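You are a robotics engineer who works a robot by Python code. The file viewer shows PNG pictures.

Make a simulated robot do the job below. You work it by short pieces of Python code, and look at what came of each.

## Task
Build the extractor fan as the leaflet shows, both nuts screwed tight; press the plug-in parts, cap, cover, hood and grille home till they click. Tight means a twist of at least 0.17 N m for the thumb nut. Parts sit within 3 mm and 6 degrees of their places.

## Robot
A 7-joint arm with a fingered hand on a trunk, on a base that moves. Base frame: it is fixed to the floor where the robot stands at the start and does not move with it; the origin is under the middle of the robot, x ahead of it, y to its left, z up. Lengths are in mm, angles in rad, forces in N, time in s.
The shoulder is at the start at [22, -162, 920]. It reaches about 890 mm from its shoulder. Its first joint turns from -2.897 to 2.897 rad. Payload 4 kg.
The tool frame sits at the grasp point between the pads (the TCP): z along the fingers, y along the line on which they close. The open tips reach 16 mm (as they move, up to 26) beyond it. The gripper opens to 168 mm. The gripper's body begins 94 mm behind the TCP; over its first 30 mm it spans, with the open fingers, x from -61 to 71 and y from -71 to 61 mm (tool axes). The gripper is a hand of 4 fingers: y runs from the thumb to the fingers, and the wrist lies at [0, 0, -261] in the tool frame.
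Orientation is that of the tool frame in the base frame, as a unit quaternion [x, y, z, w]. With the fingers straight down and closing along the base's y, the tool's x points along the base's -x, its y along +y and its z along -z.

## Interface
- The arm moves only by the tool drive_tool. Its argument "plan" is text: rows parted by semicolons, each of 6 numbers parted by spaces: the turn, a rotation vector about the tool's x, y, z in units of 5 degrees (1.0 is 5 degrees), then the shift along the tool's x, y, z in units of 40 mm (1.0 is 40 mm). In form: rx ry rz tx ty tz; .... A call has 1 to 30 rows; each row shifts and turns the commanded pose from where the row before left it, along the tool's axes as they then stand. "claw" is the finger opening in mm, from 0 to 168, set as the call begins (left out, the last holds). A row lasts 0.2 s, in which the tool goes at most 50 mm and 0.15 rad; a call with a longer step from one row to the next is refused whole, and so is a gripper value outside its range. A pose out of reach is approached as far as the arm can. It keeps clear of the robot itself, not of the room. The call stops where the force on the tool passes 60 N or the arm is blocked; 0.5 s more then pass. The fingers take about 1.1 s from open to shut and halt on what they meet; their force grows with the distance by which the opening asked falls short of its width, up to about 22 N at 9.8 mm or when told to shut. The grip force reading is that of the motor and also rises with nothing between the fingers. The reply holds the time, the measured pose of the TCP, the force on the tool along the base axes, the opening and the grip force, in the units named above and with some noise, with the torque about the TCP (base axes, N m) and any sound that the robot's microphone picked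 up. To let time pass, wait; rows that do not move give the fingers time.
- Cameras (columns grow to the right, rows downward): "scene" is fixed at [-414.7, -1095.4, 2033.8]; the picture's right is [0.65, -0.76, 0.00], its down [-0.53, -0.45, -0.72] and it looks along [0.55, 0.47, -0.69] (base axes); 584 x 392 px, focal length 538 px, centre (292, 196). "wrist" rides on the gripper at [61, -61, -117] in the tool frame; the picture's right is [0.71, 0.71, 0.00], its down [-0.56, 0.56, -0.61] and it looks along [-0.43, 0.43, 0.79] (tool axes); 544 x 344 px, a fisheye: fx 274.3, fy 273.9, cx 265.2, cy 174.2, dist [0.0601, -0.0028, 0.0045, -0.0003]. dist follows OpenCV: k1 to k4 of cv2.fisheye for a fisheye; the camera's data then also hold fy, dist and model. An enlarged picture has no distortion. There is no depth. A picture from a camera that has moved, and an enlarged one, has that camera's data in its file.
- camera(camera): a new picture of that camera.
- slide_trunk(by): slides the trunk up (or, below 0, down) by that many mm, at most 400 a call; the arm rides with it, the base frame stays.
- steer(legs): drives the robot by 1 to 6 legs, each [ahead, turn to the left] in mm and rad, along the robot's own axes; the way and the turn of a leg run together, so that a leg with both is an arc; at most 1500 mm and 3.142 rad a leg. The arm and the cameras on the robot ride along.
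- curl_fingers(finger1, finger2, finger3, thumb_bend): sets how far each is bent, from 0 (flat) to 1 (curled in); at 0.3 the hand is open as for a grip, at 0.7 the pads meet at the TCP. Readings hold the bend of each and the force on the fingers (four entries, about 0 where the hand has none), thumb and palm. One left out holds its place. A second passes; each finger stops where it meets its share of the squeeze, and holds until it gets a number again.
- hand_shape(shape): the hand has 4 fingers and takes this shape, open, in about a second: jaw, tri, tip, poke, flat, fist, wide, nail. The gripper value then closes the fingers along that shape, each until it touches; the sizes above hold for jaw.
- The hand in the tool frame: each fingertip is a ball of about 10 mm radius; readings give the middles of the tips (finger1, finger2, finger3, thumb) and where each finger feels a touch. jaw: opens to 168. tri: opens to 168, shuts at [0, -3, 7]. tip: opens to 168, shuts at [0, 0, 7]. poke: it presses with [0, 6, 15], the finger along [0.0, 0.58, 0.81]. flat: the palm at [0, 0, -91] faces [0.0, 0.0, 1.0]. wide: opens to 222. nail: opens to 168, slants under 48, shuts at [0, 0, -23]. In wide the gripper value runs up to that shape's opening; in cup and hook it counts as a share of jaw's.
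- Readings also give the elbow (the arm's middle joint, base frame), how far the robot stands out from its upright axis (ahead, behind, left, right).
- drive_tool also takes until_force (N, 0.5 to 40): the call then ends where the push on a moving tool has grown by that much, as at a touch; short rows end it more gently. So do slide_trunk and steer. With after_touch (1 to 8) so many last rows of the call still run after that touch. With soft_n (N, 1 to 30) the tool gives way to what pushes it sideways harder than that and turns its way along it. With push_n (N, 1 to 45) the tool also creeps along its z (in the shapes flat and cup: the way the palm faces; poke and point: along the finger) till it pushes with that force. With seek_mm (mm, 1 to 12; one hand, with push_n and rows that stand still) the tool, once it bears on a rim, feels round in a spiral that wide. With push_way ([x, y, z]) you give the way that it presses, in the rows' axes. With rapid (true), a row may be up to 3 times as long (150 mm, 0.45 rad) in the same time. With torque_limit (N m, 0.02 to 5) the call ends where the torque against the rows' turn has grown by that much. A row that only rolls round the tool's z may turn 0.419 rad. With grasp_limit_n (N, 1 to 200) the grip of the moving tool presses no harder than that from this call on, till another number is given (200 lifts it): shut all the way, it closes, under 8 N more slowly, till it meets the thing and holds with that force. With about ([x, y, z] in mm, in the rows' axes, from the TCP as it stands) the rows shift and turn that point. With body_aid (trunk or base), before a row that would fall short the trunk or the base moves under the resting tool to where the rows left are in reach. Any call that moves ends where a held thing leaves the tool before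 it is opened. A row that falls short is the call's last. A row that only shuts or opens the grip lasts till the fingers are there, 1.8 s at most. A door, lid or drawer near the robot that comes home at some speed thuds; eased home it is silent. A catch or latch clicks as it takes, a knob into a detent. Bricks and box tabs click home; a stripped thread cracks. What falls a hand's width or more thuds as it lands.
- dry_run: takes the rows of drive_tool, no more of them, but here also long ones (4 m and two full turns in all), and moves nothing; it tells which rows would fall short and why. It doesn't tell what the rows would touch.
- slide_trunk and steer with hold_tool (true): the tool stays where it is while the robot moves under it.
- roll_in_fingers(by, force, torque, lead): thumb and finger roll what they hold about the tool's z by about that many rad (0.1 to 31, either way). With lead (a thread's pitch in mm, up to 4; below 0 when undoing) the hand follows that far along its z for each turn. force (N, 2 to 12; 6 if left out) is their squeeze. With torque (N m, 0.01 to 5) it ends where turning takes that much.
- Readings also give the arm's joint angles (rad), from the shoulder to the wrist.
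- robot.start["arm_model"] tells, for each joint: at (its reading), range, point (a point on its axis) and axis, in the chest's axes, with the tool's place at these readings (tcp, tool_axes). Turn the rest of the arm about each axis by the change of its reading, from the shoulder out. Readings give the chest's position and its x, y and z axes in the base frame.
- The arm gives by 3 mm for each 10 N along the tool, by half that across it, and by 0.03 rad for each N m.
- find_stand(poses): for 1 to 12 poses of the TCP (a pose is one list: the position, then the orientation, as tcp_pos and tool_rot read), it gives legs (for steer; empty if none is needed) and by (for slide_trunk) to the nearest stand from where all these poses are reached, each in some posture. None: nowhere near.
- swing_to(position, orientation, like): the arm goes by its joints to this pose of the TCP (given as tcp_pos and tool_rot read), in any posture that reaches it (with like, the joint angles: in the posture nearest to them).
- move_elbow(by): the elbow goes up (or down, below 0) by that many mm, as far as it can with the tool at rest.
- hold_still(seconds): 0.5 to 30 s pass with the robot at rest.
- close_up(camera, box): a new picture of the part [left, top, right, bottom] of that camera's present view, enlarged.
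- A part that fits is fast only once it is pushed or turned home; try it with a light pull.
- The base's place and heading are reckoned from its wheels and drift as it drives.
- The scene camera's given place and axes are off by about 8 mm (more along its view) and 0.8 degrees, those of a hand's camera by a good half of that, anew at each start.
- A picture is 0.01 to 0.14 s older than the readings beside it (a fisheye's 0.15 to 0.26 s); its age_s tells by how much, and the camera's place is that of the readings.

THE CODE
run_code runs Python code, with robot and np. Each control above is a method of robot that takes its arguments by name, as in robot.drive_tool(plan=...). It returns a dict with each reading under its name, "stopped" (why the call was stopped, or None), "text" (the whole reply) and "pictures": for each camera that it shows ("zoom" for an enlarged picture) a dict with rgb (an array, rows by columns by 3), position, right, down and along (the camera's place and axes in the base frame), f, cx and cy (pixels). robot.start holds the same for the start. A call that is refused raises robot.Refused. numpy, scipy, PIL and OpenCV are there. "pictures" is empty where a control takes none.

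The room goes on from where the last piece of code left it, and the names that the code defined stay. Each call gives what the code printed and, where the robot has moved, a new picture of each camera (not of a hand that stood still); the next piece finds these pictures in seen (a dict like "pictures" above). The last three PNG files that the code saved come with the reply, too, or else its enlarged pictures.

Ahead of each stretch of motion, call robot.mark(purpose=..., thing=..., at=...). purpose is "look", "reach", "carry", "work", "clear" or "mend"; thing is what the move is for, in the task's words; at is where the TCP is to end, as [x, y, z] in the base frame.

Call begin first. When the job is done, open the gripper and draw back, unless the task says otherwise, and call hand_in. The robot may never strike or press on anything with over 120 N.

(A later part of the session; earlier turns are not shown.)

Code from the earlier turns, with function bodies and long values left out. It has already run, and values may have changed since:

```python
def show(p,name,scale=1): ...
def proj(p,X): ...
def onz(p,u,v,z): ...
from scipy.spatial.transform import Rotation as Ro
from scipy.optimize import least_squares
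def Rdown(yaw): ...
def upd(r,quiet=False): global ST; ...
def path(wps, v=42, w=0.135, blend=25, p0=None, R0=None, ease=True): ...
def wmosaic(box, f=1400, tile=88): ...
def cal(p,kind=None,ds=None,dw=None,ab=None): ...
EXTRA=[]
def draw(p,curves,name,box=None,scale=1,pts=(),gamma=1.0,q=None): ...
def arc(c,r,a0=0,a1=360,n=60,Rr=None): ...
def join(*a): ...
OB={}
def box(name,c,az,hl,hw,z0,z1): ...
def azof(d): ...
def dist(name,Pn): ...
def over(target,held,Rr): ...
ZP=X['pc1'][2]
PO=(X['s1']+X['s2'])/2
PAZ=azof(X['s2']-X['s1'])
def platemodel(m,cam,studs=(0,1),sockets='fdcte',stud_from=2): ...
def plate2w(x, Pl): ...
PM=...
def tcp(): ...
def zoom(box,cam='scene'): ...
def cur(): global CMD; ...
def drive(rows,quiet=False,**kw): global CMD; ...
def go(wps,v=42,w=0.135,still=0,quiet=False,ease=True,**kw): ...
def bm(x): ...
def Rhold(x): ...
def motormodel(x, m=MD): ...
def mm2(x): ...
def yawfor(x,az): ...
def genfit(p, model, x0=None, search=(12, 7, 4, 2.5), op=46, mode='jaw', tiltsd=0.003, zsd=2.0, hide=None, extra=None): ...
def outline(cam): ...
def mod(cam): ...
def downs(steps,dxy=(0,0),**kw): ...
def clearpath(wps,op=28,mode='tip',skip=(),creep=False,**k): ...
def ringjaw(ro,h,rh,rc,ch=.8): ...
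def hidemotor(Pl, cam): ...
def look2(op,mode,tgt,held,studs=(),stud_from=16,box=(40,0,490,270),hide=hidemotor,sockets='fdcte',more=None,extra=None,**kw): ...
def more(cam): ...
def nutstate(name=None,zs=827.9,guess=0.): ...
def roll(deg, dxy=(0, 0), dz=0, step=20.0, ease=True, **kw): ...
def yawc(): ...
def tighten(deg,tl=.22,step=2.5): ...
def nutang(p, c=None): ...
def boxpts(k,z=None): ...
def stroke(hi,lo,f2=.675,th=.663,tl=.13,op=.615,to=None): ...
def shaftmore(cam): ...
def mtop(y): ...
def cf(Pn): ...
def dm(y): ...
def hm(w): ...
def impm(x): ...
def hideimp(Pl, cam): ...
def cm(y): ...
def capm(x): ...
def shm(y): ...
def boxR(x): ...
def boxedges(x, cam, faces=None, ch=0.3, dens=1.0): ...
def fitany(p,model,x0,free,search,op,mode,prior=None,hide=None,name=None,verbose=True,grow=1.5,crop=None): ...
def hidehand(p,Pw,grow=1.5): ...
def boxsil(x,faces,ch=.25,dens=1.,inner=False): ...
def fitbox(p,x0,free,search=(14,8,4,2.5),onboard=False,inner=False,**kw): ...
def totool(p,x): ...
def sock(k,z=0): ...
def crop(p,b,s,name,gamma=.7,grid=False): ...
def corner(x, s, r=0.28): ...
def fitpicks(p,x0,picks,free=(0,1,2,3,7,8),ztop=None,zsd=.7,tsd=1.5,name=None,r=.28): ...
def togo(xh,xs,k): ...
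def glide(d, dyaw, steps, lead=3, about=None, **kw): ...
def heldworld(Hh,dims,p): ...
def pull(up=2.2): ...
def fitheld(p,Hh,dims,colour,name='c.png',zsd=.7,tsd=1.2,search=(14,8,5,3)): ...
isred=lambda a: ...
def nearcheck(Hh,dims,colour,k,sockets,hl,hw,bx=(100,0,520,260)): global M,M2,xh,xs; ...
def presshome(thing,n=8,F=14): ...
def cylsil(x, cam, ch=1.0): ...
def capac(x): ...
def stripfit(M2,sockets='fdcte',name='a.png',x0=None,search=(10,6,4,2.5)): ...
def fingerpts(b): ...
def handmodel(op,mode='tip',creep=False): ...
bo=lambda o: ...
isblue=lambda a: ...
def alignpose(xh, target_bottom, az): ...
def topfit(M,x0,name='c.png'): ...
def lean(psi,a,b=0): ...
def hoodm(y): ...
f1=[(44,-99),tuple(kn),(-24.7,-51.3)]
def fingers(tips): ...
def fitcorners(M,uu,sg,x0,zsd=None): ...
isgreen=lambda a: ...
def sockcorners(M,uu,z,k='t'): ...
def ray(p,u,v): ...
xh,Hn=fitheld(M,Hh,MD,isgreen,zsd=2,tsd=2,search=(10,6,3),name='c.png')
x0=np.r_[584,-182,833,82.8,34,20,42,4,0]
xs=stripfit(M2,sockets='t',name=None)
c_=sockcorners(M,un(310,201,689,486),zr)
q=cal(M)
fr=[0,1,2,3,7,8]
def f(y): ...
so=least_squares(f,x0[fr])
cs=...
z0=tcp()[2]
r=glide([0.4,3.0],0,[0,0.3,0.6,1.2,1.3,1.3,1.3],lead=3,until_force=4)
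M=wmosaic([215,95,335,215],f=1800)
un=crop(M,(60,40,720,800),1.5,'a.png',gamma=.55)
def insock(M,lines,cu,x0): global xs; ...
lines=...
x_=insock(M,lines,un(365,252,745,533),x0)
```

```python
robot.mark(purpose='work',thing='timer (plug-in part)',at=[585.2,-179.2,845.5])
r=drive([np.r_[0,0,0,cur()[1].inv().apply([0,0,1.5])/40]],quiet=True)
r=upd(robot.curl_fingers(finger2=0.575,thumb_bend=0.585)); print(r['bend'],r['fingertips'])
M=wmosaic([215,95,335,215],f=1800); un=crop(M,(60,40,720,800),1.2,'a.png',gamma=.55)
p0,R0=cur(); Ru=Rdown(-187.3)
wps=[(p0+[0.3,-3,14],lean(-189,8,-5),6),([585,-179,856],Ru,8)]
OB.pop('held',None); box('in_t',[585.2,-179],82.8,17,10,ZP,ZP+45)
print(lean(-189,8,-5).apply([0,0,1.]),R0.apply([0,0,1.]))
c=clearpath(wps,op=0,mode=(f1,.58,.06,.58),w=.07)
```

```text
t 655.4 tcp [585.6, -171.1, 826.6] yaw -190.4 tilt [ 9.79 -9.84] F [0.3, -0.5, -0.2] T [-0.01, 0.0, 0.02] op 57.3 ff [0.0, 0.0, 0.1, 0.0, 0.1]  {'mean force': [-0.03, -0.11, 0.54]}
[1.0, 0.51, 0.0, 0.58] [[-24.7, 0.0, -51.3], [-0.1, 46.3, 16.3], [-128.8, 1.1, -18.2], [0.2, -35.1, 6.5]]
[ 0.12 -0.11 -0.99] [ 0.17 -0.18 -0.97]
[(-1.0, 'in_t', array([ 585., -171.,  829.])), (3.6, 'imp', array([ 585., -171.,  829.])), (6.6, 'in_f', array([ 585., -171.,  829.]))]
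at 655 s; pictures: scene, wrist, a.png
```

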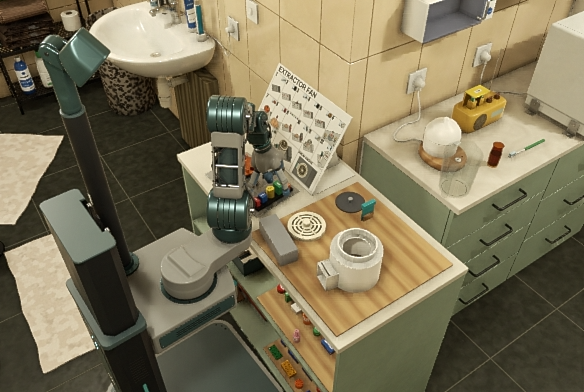

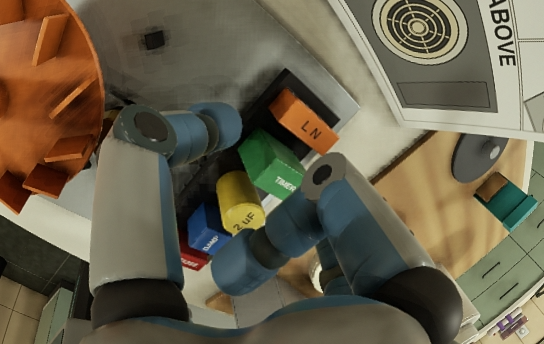

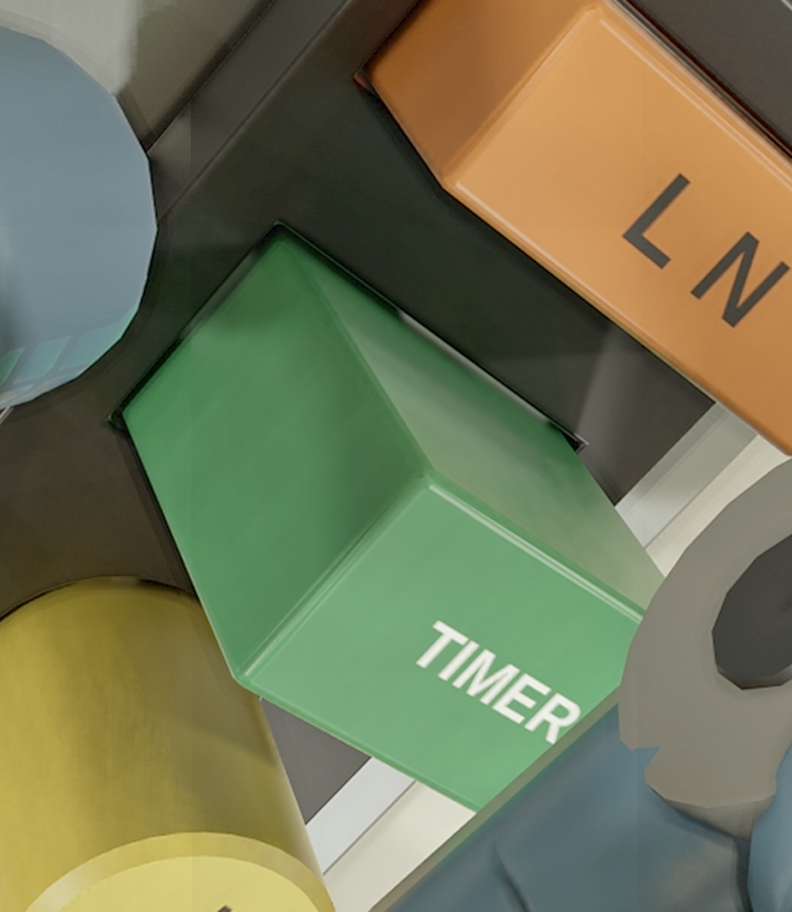

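```python
wps=[(p0+[0.3,-2,14],lean(-189,9,-7),6),([586.5,-179.2,862],Ru,8)]
r=go(wps,w=.07,until_force=4)
if not r['stopped']:
    r=drive([np.zeros(6)]*2,claw=0,grasp_limit_n=200); print(r['shape'],r['bend'],r['fingertips'],r['finger forces'])
    M=wmosaic([195,70,345,215],f=1200); show(M,'a.png')
```

```text
t 657.5 tcp [587.3, -179.6, 860.4] yaw -187.3 tilt [-0.01 -0.11] F [-1.2, 0.2, 0.1] T [-0.04, 0.01, 0.0] op 57.3 ff [0.0, 0.0, 0.0, 0.0, 0.0]  {}
t 662.2 tcp [587.3, -179.4, 860.6] yaw -187.5 tilt [-0.01 -0.11] F [0.5, -0.6, 0.3] T [0.02, -0.02, 0.01] op 0.1 ff [0.2, 0.0, 0.0, 0.0, 0.0]  {'mean force': [-0.01, -0.09, -0.05]}
jaw [0.7, 0.67, 0.6, 0.7] [[7.7, -0.3, 7.9], [-0.1, 12.3, 9.9], [-29.8, -0.1, 7.7], [0.3, -11.9, 10.7]] [0.2, 0.0, 0.0, 0.0, 0.0, 0.0]
at 662 s; pictures: scene, wrist, a.png
```

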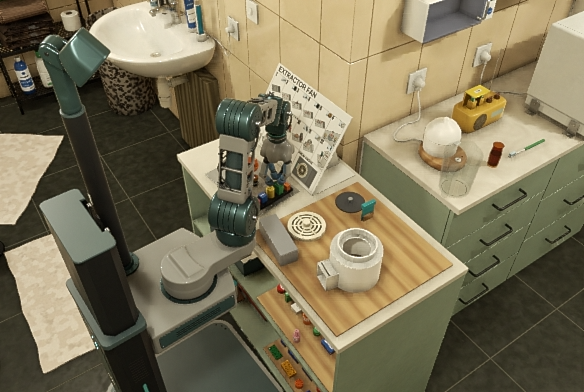

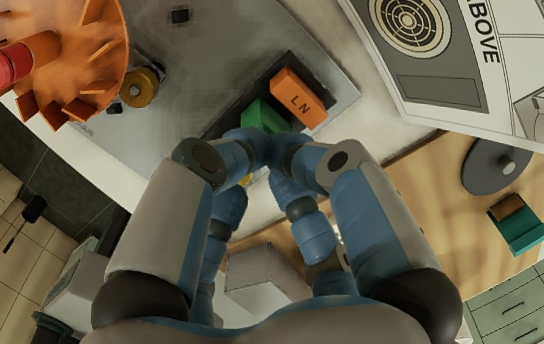

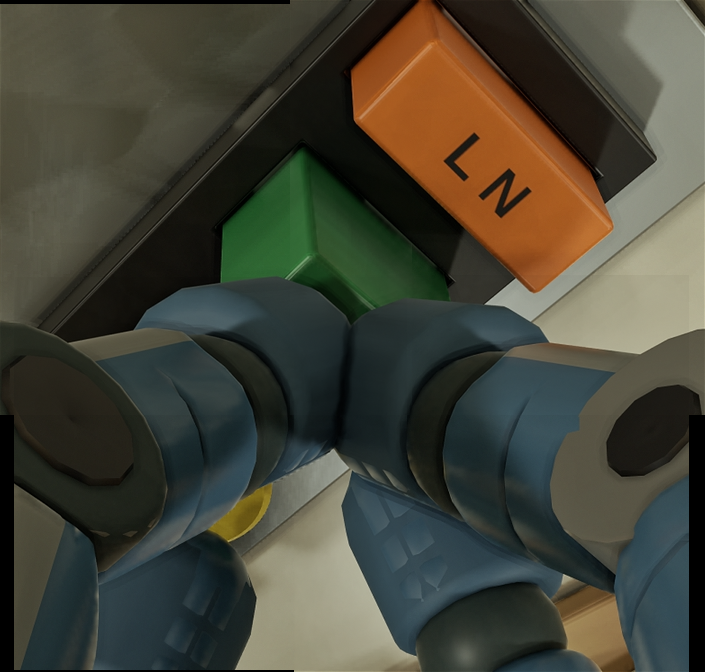

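```python
r=glide([-1.0,0],0,[2,2,2,1.5,1.3,1.3,1.3,1.3,1.3,1.3,1.3,1.3,1.3],until_force=11); print(r['bend'],r['fingertips'],r['finger forces'])
```

```text
t 665.0 tcp [585.1, -177.9, 845.4] yaw -187.2 tilt [0.12 0.11] F [-1.3, 2.6, 9.8] T [0.05, 0.03, -0.03] op 0.0 ff [0.0, 0.1, 0.0, 0.0, 0.0]  {'heard': 'snap'}
[0.71, 0.69, 0.71, 0.7] [[7.3, -0.5, 6.9], [0.1, 10.5, 8.9], [-8.7, -0.6, 5.6], [0.0, -9.8, 7.5]] [0.0, 0.1, 0.0, 0.0, 0.0, 0.1]
at 665 s; pictures: scene, wrist
```

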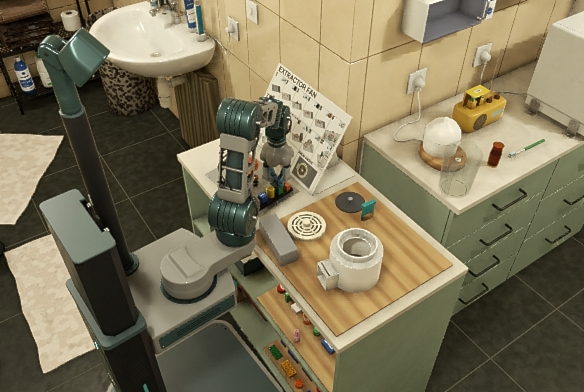

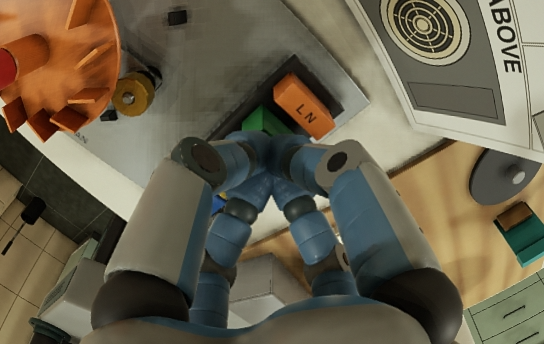

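```python
box('in_t',[585.2,-179],82.8,17,10,ZP,ZP+42); print(OB['cover'])
p0,R0=cur(); Rt=Rdown(65.2-180)
robot.mark(purpose='clear',thing='timer (plug-in part)',at=[570,-200,890])
r=go([(p0+[0,0,22],R0,14),([565,-205,892],Rdown(-178),24)],quiet=True)
Mstrip=wmosaic([150,0,400,140],f=1100); show(Mstrip,'b.png')
robot.mark(purpose='reach',thing='cover',at=[409,-335,834])
r=go([([412,-332,895],Rt)],claw=100)
r=upd(robot.hand_shape(shape='tip'))
M=wmosaic([110,0,440,270],f=700); show(M,'a.png')
```

```text
('b', array([ 408.83, -334.69]), np.float64(65.21718321029495), np.float64(81.83623367294865), np.float64(28.24371537908332), np.float64(787.0885793964486), np.float64(838.5397047509751))
t 668.8 tcp [413.3, -332.5, 893.2] yaw -114.7 tilt [-0.16  0.03] F [-0.4, 0.4, -0.1] T [0.02, -0.02, 0.03] op 100.0 ff [0.1, 0.1, 0.0, 0.0, 0.1]  {}
t 669.7 tcp [413.4, -332.9, 893.0] yaw -114.7 tilt [-0.16  0.03] F [0.0, 0.7, 0.4] T [-0.02, 0.03, -0.03] op 167.8 ff [0.1, 0.1, 0.0, 0.0, 0.1]  {}
at 670 s; pictures: scene, wrist, b.png, a.png
```

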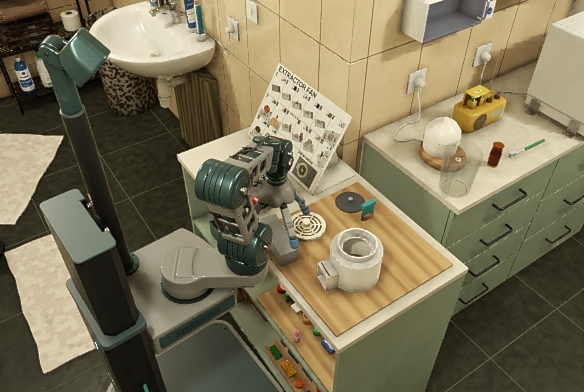

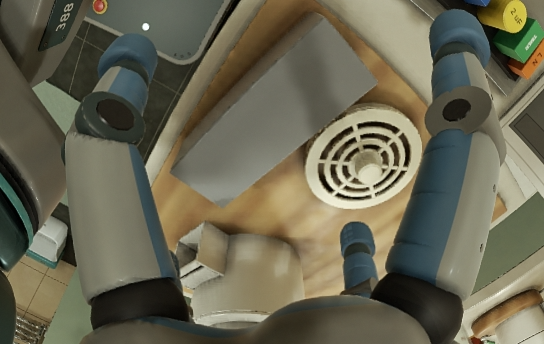

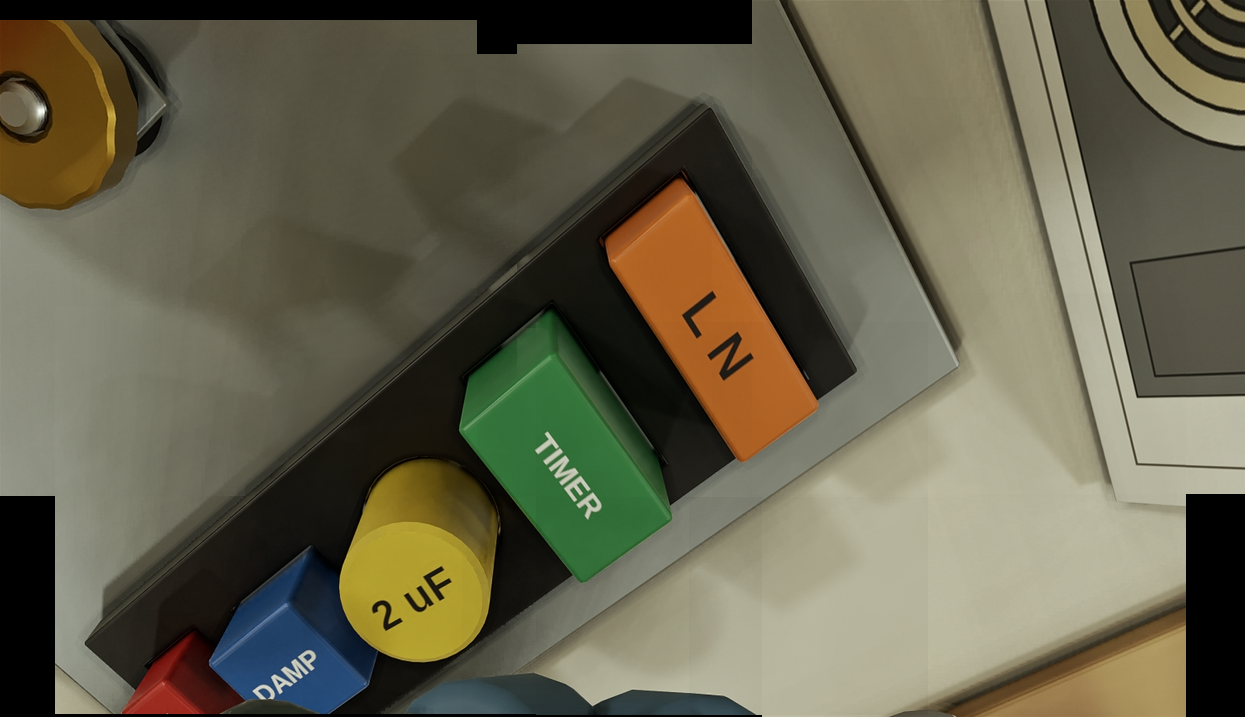

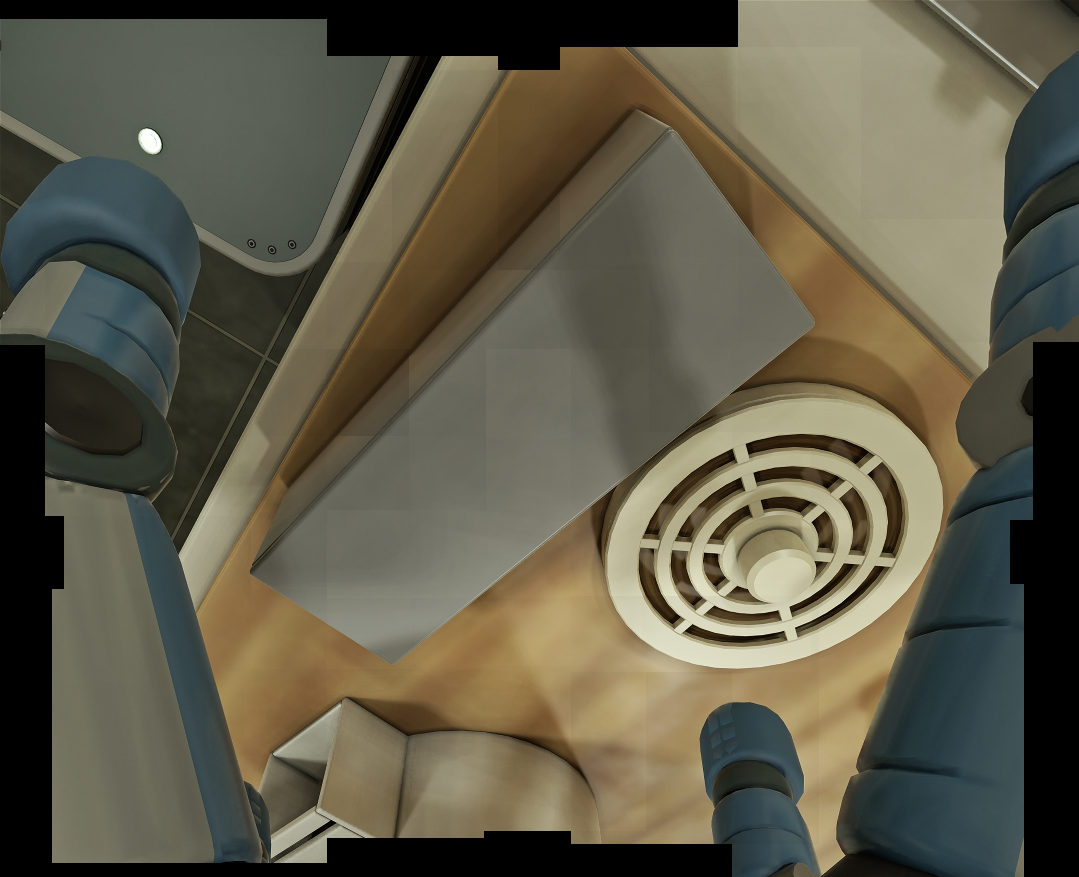

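```python
Mcov=M
xc=fitbox(M,[408.8,-334.7,838.5,65.2,163.2,56.2,51.4,0,0],[0,1,3],search=(12,8,5),onboard=True,verbose=False,grow=-1)
xc=fitbox(M,xc,[0,1,3,4,5,6],search=(5,3,2),onboard=True,name='a.png',grow=-1); print(totool(M,xc),tcp()-cur()[0])
q=cal(M); sp=[onz(q,*u,799.5) for u in [(739,447),(878,459),(893,563),(792,639),(677,630),(641,543)]]; gc=np.mean(sp,0); print('grille',gc,[round(azof((s-gc)[:2]),1) for s in sp])
xs=stripfit(Mstrip,sockets='',name=None); q=cal(Mstrip)
for k,us in (('e',[(611,262),(694,191),(818,408),(742,462)]),('t',[(460,430),(554,353),(672,519),(582,582)])):
    c_=plate2w(xs,np.array([[-140,PM[k+'v'],0]]))[0]
    hs=np.arange(20,50,.25); e=[np.linalg.norm(np.mean([onz(q,*u,c_[2]+h)[:2] for u in us],0)-c_[:2]) for h in hs]; print(k,'height',hs[np.argmin(e)],min(e).round(2))
```

```text
fit n 108 inl 105 med 0.13 [ 410.74 -335.71  838.49   65.52  164.09   57.84   51.52    0.      0.  ]
{'top': array([-3.63, -1.09, 54.4 ]), 'bot': array([ -3.6 ,  -0.94, 105.92]), 'turn': np.float64(-0.26961864357956133), 'tilt': array([0.03, 0.16])} [ 1.4 -0.9 -2. ]
grille [ 525.01 -356.42  799.5 ] [np.float64(134.7), np.float64(74.3), np.float64(14.3), np.float64(-45.5), np.float64(-106.1), np.float64(-165.3)]
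strip: n 87 inl 75 med 0.21 shift [ 1.78 -1.09  1.67] turn [-0.   -0.01  1.09]
e height 39.25 1.05
t height 49.0 0.61
at 670 s; pictures: a.png
```

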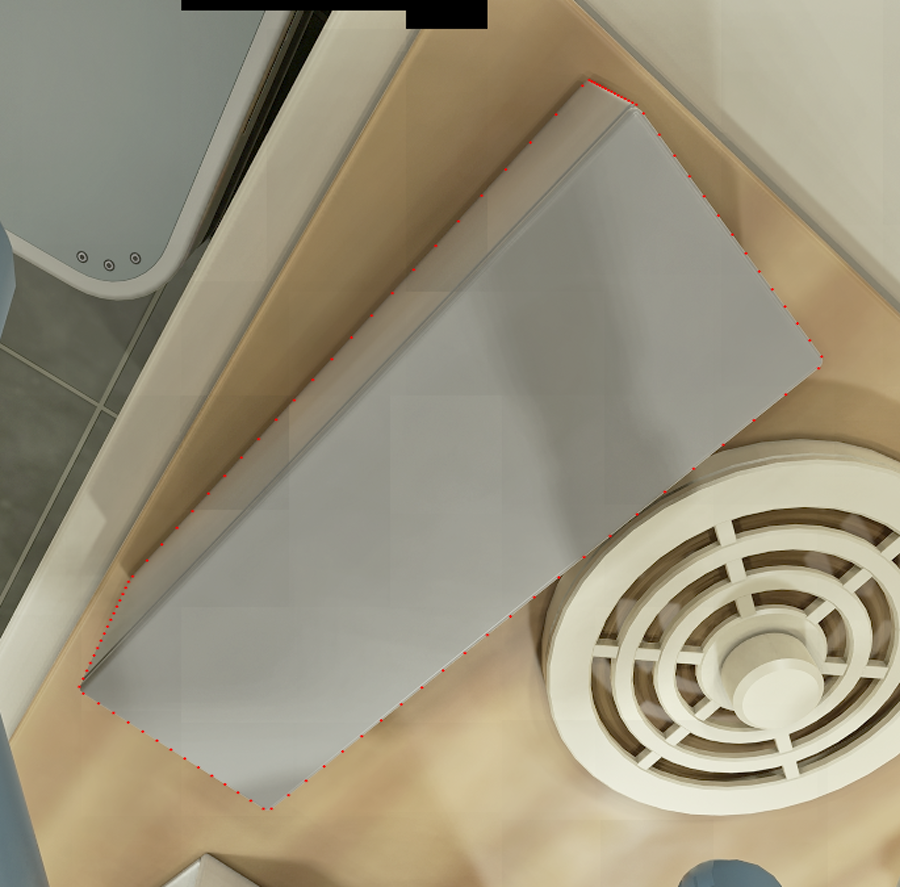

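```python
Ms=wmosaic([455,0,544,90],f=900); show(Ms,'a.png')
Sz=zoom([250,165,305,215]); show(Sz,'b.png',2)
print(Ms['rgb'].shape)
```

```text
(807, 804, 3)
at 670 s; pictures: a.png, b.png
```

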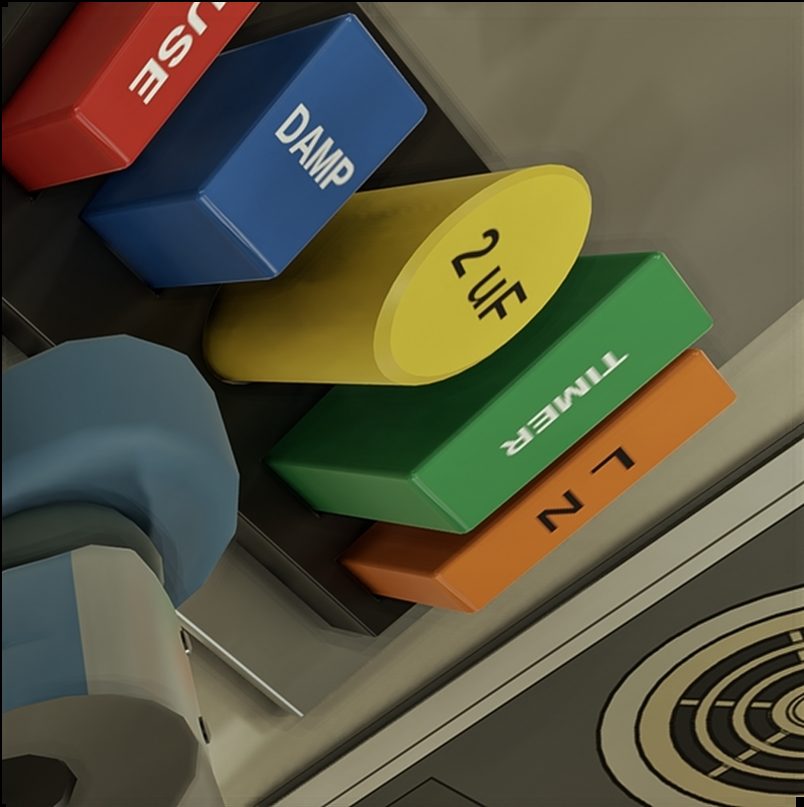

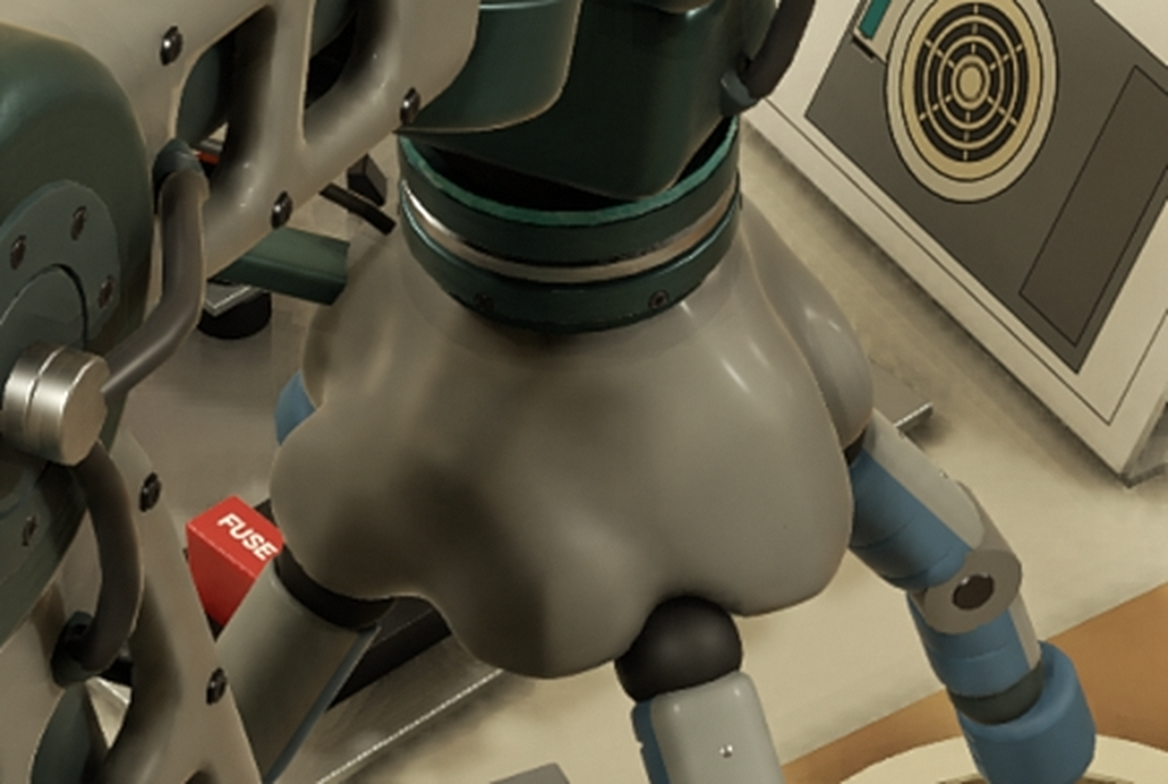

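```python
q=cal(Ms)
for k,H_,b,t in (('damp',36,(86,217),(203,195)),('timer',42,(268,461),(415,478)),('terminal',30,(345,562),(437,577)),('fuse',33,(33,190),(128,167))):
    P0=onz(q,*b,797.2); dv=ray(q,*t); o=q['position']; s=np.dot(P0[:2]-o[:2],dv[:2])/np.dot(dv[:2],dv[:2]); P1=o+s*dv
    print(k,'exposed %.1f'%(P1[2]-797.2),'depth %.1f'%(H_-.4-(P1[2]-797.2)),'miss %.1f'%np.linalg.norm(P1[:2]-P0[:2]))
crop(Ms,(0,100,520,640),1.5,'a.png');
```

```text
damp exposed 24.5 depth 11.1 miss 0.3
timer exposed 29.0 depth 12.6 miss 0.3
terminal exposed 18.5 depth 11.1 miss 0.3
fuse exposed 21.3 depth 11.3 miss 0.3
at 670 s; pictures: a.png
```

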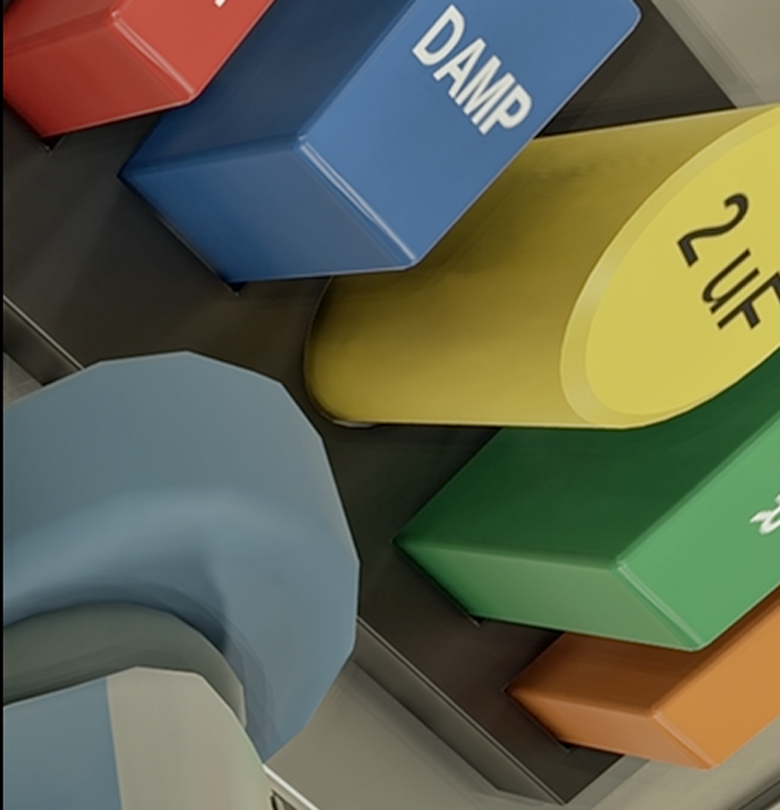

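```python
p0,R0=cur(); Rt=Ro.from_euler('z',0.25,degrees=True)*R0
pt=np.array([410.2,-335.3,834.5])
r=go([(pt+[0,0,28],Rt,14),(pt,Rt,9)],claw=72,still=1)
CD=[164.0,57.7,51.5]
Mpre=wmosaic([100,0,440,290],f=700)
xc2=fitbox(Mpre,np.r_[xc[:4],CD,0,0],[0,1,3],search=(12,8,4),onboard=True,grow=1,verbose=False); xc2=fitbox(Mpre,xc2,[0,1,2,3],search=(4,3),grow=1,name='c.png'); Hp=totool(Mpre,xc2); print(Hp)
if np.abs(Hp['top'][:2]).max()<2.5:
    r=drive([np.zeros(6)]*3,claw=46); print(r['fingertips'])
```

```text
t 671.8 tcp [412.1, -335.4, 834.4] yaw -114.4 tilt [-0.03  0.25] F [0.2, -0.1, -0.1] T [0.03, 0.02, -0.04] op 69.0 ff [0.0, 0.1, 0.0, 0.1, 0.0]  {}
fit n 73 inl 69 med 0.23 [ 409.72 -335.55  839.32   65.38  164.     57.7    51.5     0.      0.  ]
{'top': array([-1.1 , -2.12, -4.92]), 'bot': array([-1.3 , -2.  , 46.58]), 'turn': np.float64(0.22598080479451294), 'tilt': array([-0.22,  0.13])}
t 673.5 tcp [412.1, -335.4, 834.2] yaw -114.4 tilt [-0.03  0.25] F [-0.3, 0.4, 0.0] T [0.01, 0.03, 0.03] op 56.6 ff [0.0, 19.5, 0.0, 0.1, 19.5]  {'mean force': [-0.15, 0.0, 0.0], 'touch': [None, [0.1, 28.2, 5.7], None, [0.3, -30.6, 4.8]]}
[[105.8, -0.1, 0.2], [0.3, 34.1, 6.7], [-105.4, 0.4, 1.3], [-0.4, -35.0, 6.3]]
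at 673 s; pictures: scene, wrist, c.png
```

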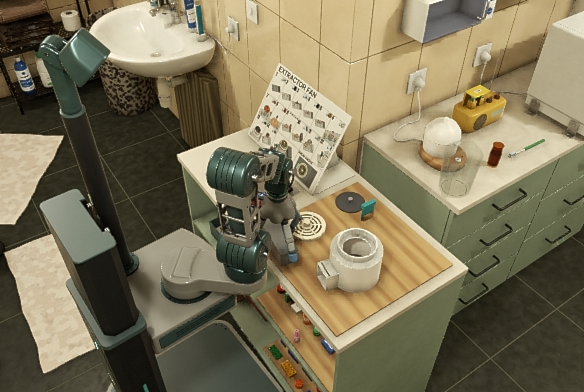

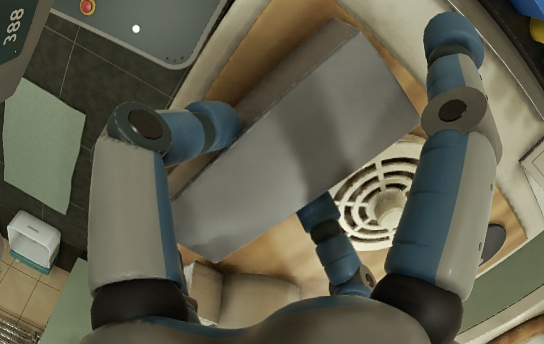

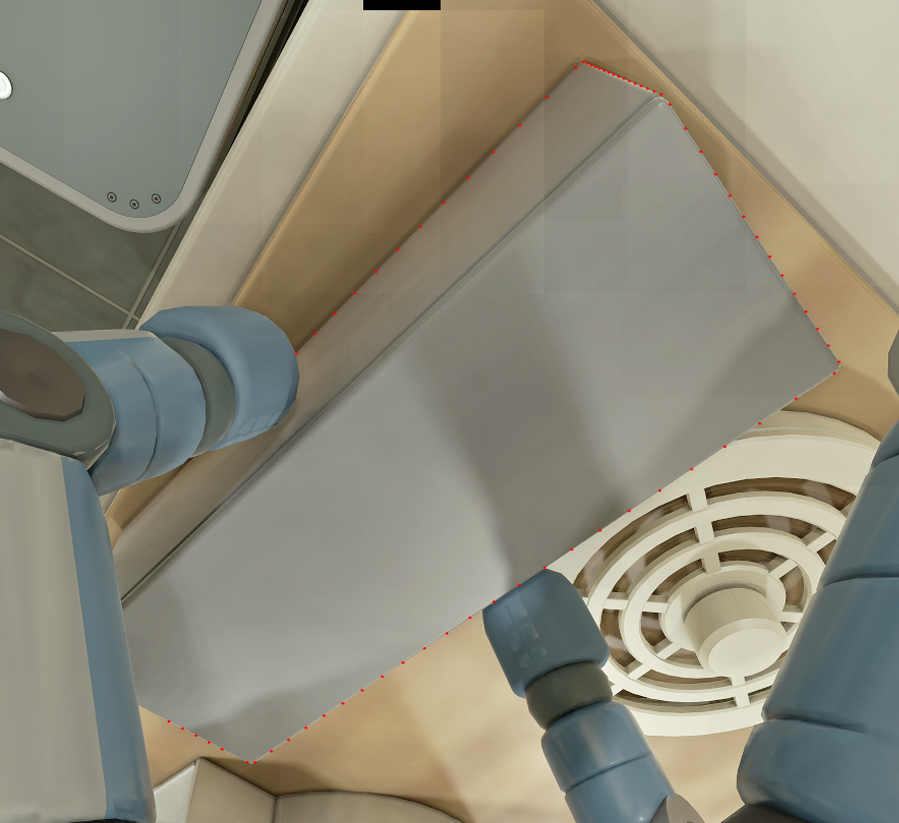

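```python
OB.pop('cover',None)
p0,R0=cur(); Rt=Rdown(-187.3+0.2)
cc=plate2w(np.r_[1.2,-1.0,0,0,0,0,PO],np.array([[-140,0,0]]))[0]; Hb=np.array([-1.2,-1.0,46.6])
tg=over(cc+[0,0,45+12],Hb,Rt); print(tg)
wps=[(p0+[0,0,30],R0,14),(p0+[8,8,60],Rdown(-118),24),([520,-215,897],Rdown(-178),36),(tg+[0,0,4],Rt,20),(tg,Rt,8)]
c=clearpath(wps,op=57,mode='tip',creep=True)
# the cover's own corners along the way
p,Rr=cur(); mn={}
cor=np.array([[a,b,46.6] for a in np.linspace(-83,83,12) for b in (-30,0,30)])
for row in path(wps):
    p=p+Rr.apply(row[3:]*40); Rr=Rr*Ro.from_rotvec(row[:3]*np.radians(5))
    for k in OB: mn[k]=min(mn.get(k,99),dist(k,p+Rr.apply(cor)).min())
print(sorted((round(v,1),k) for k,v in mn.items())[:4])
robot.mark(purpose='carry',thing='cover',at=list((tg-[0,0,57]).round(1)))
if c>5 and min(mn.values())>5:
    r=go(wps,still=2); print(r['fingertips'])
    M=wmosaic([60,0,480,290],f=700); show(M,'a.png')
```

```text
[ 557.16 -176.06  889.26]
[(21.9, 'grille', array([ 410., -335.,  837.])), (44.7, 'leaflet', array([ 557., -176.,  889.])), (45.0, 'imp', array([ 557., -176.,  889.]))]
[(np.float64(12.0), 'in_c'), (np.float64(15.0), 'in_t'), (np.float64(18.3), 'grille'), (np.float64(21.0), 'in_d')]
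t 677.3 tcp [556.8, -174.7, 889.1] yaw -187.0 tilt [-0.11  0.12] F [-0.3, -0.1, -1.1] T [-0.01, 0.02, 0.02] op 56.4 ff [0.0, 19.6, 0.1, 0.1, 19.6]  {'mean force': [0.36, -0.01, -0.99], 'touch': [None, [0.4, 27.7, 6.2], None, [0.2, -29.0, 4.3]]}
[[96.5, -0.1, 4.3], [0.3, 34.1, 6.7], [-97.0, 0.6, 5.2], [-0.4, -35.0, 6.3]]
at 677 s; pictures: scene, wrist, a.png
```

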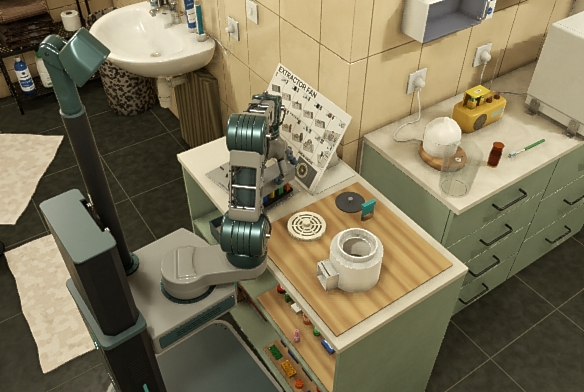

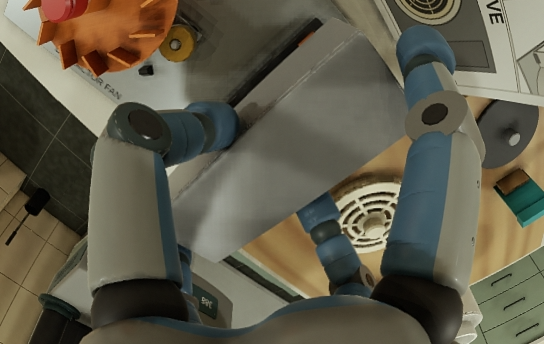

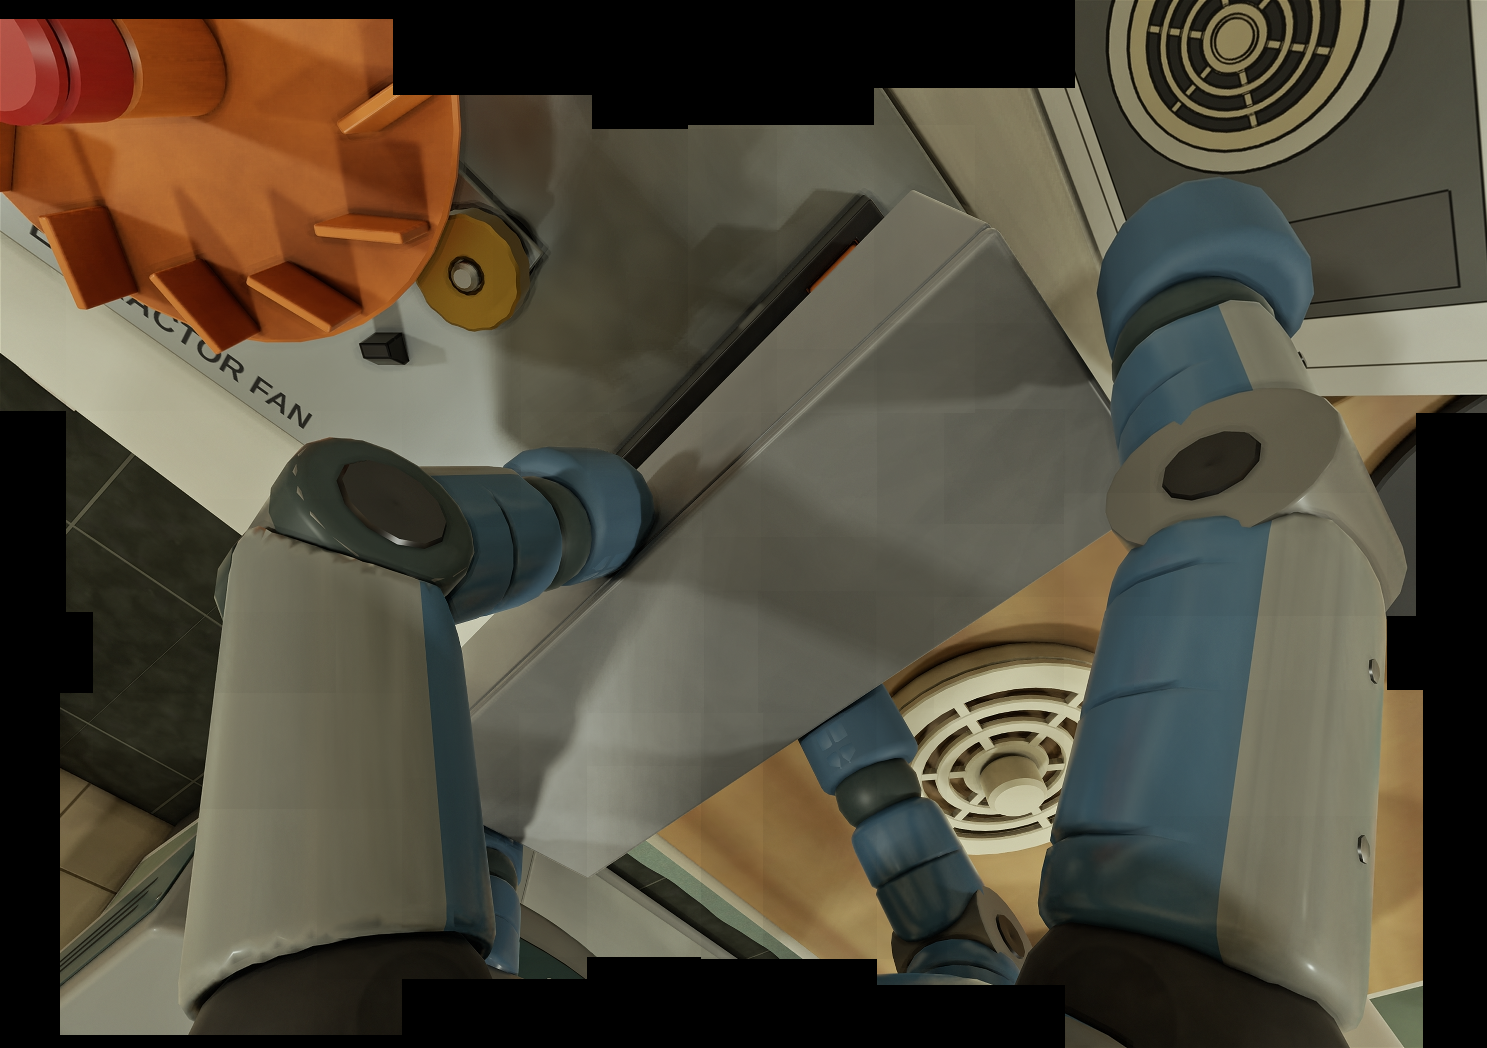

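```python
_pm=platemodel
def platemodel(m,cam,studs=(0,1),sockets='fdcte',stud_from=2):
    a=[_pm(m,cam,studs,sockets,stud_from)]
    if EXTRA: a+=[arc([-55,0,m['sh']],2,n=16),arc([55,0,m['sh']],2,n=16)]
    return join(*a)
EXTRA=True
def covercheck(Hh,name='c.png',nm2='a.png'):
    global M,xh,xs
    M=wmosaic([60,0,480,290],f=800); x0=heldworld(Hh,CD,M)
    xh=fitbox(M,x0,[0,1,3,7,8],search=(10,6),grow=2,verbose=False)
    xh=fitbox(M,xh,[0,1,2,3,7,8],search=(5,3,2),grow=2,name=name,inner=False); Hn=totool(M,xh); print({k:np.round(v,2) for k,v in Hn.items()})
    box('held',xh[:2],xh[3],82.5,29,xh[2]-52,xh[2]); xs=stripfit(M,sockets='',name=nm2)
    T_=plate2w(xs,np.array([[-140,0,PM['h']]]))[0]; b=np.array(xh[:3])+boxR(xh).apply([0,0,-xh[6]]); da=(PAZ+np.degrees(xs[5])-xh[3]+45)%90-45
    print('to go',T_-b,'turn %.2f'%da,'| reading-cmd',tcp()-cur()[0]); return T_-b,da,Hn
Hh=dict(top=np.array([-1.1,-1.0,-5.]),bot=np.array([-1.3,-0.9,46.5]),turn=.2)
d,da,Hh=covercheck(Hh)
```

```text
fit n 59 inl 54 med 0.18 [ 555.78 -173.97  894.35   -7.1   164.     57.7    51.5     0.63    0.18]
{'top': array([-1.11, -0.61, -5.25]), 'bot': array([-1.23, -1.06, 46.25]), 'turn': np.float64(0.11), 'tilt': array([-0.14, -0.5 ])}
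strip: n 56 inl 47 med 0.12 shift [0.98 1.5  1.55] turn [ 0.01 -0.    0.45]
to go [  0.26   0.98 -44.26] turn -0.05 | reading-cmd [-0.36  1.36 -0.16]
at 677 s; pictures: c.png, a.png
```

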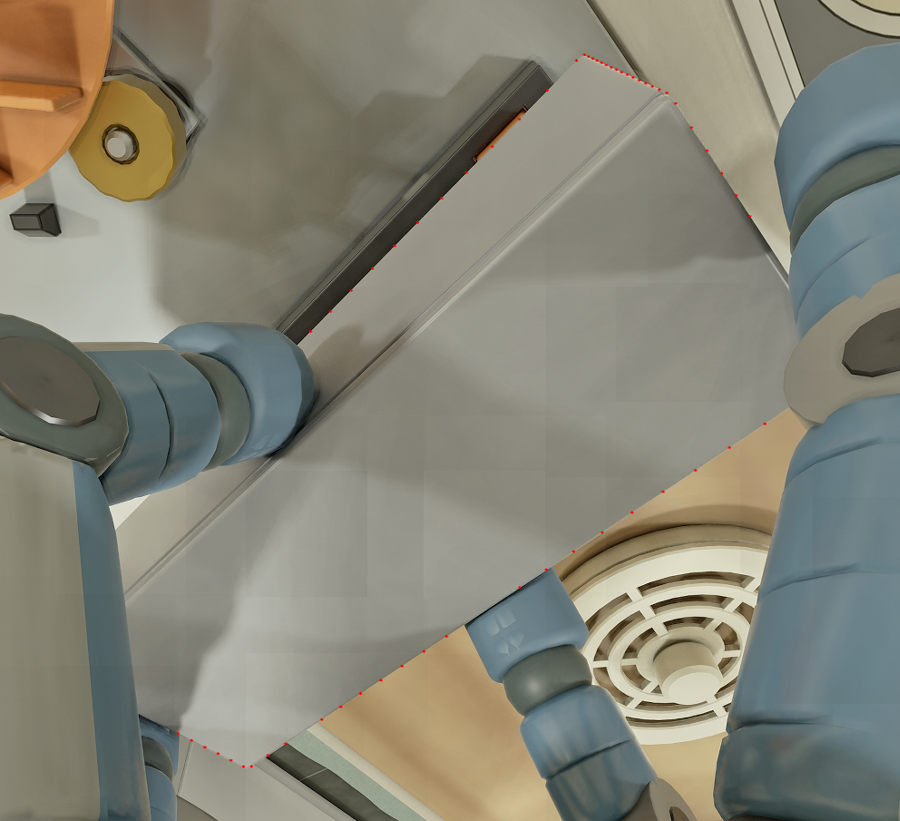

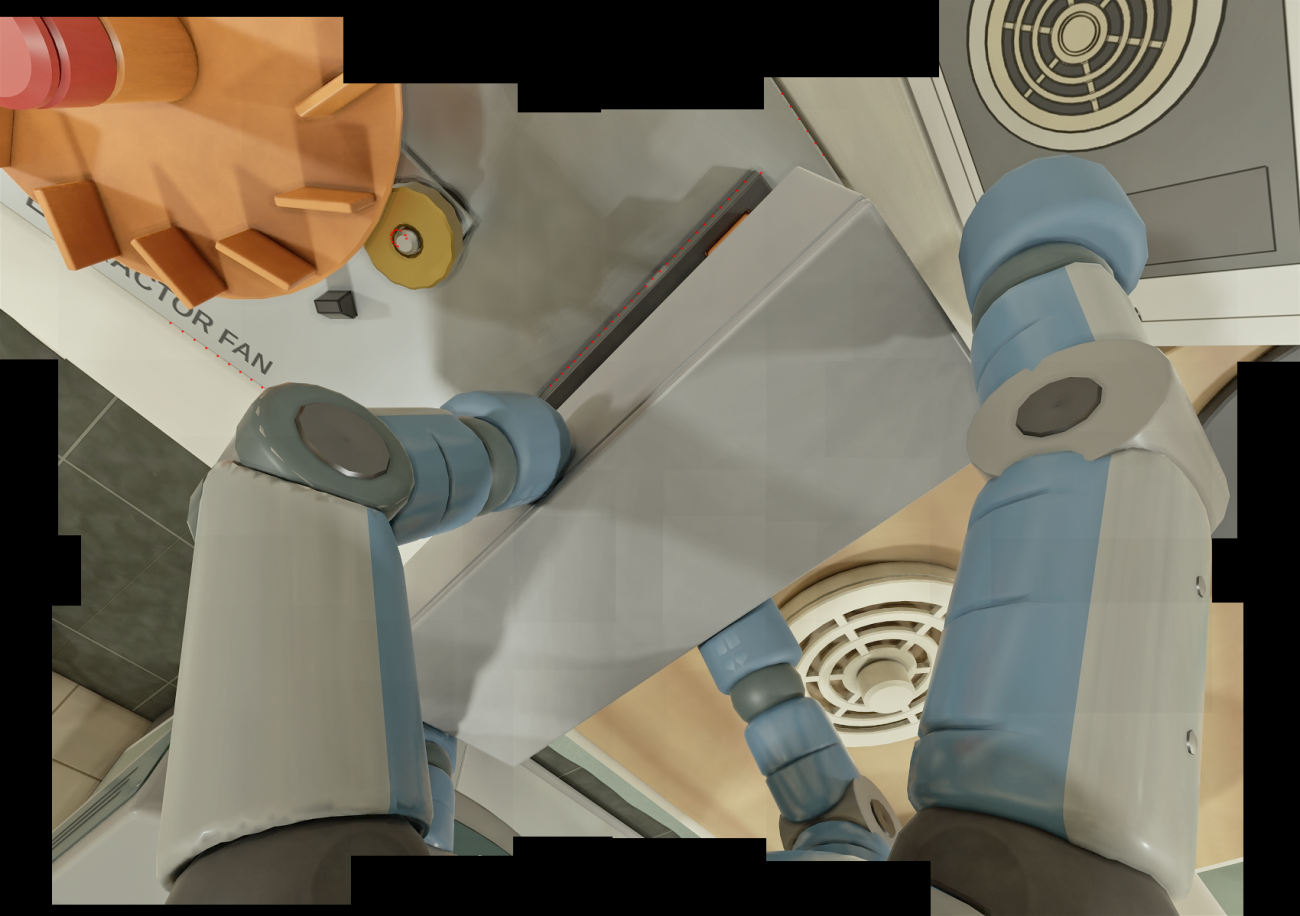

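```python
r=glide([0.2,0.5],0,[3,5,5,5,5,5,5,4,2.3,0.8,0],until_force=4)
d,da,Hh=covercheck(Hh,name=None)
Mz=wmosaic([225,0,375,110],f=1600); show(Mz,'c.png'); crop(Mz,(0,0,Mz['rgb'].shape[1],Mz['rgb'].shape[0]),1,'c.png',gamma=.6);
```

```text
t 679.8 tcp [557.4, -175.7, 850.5] yaw -187.0 tilt [-0.11  0.12] F [0.4, 0.9, -0.8] T [-0.01, -0.01, 0.0] op 56.4 ff [0.0, 19.7, 0.1, 0.0, 19.7]  {'touch': [None, [0.0, 29.4, 6.1], None, [-0.6, -30.1, 6.1]]}
fit n 58 inl 56 med 0.17 [ 556.41 -174.8   855.78   -7.11  164.     57.7    51.5     0.26    0.25]
{'top': array([-1.1 , -0.78, -5.28]), 'bot': array([-1.25, -0.89, 46.22]), 'turn': np.float64(0.12), 'tilt': array([-0.16, -0.12])}
strip: n 25 inl 24 med 0.21 shift [ 2.2  -0.9   0.75] turn [-0.01 -0.03  0.4 ]
to go [ 0.94 -0.27 -6.49] turn -0.09 | reading-cmd [ 0.04 -0.14  1.34]
at 680 s; pictures: scene, wrist, a.png, c.png
```

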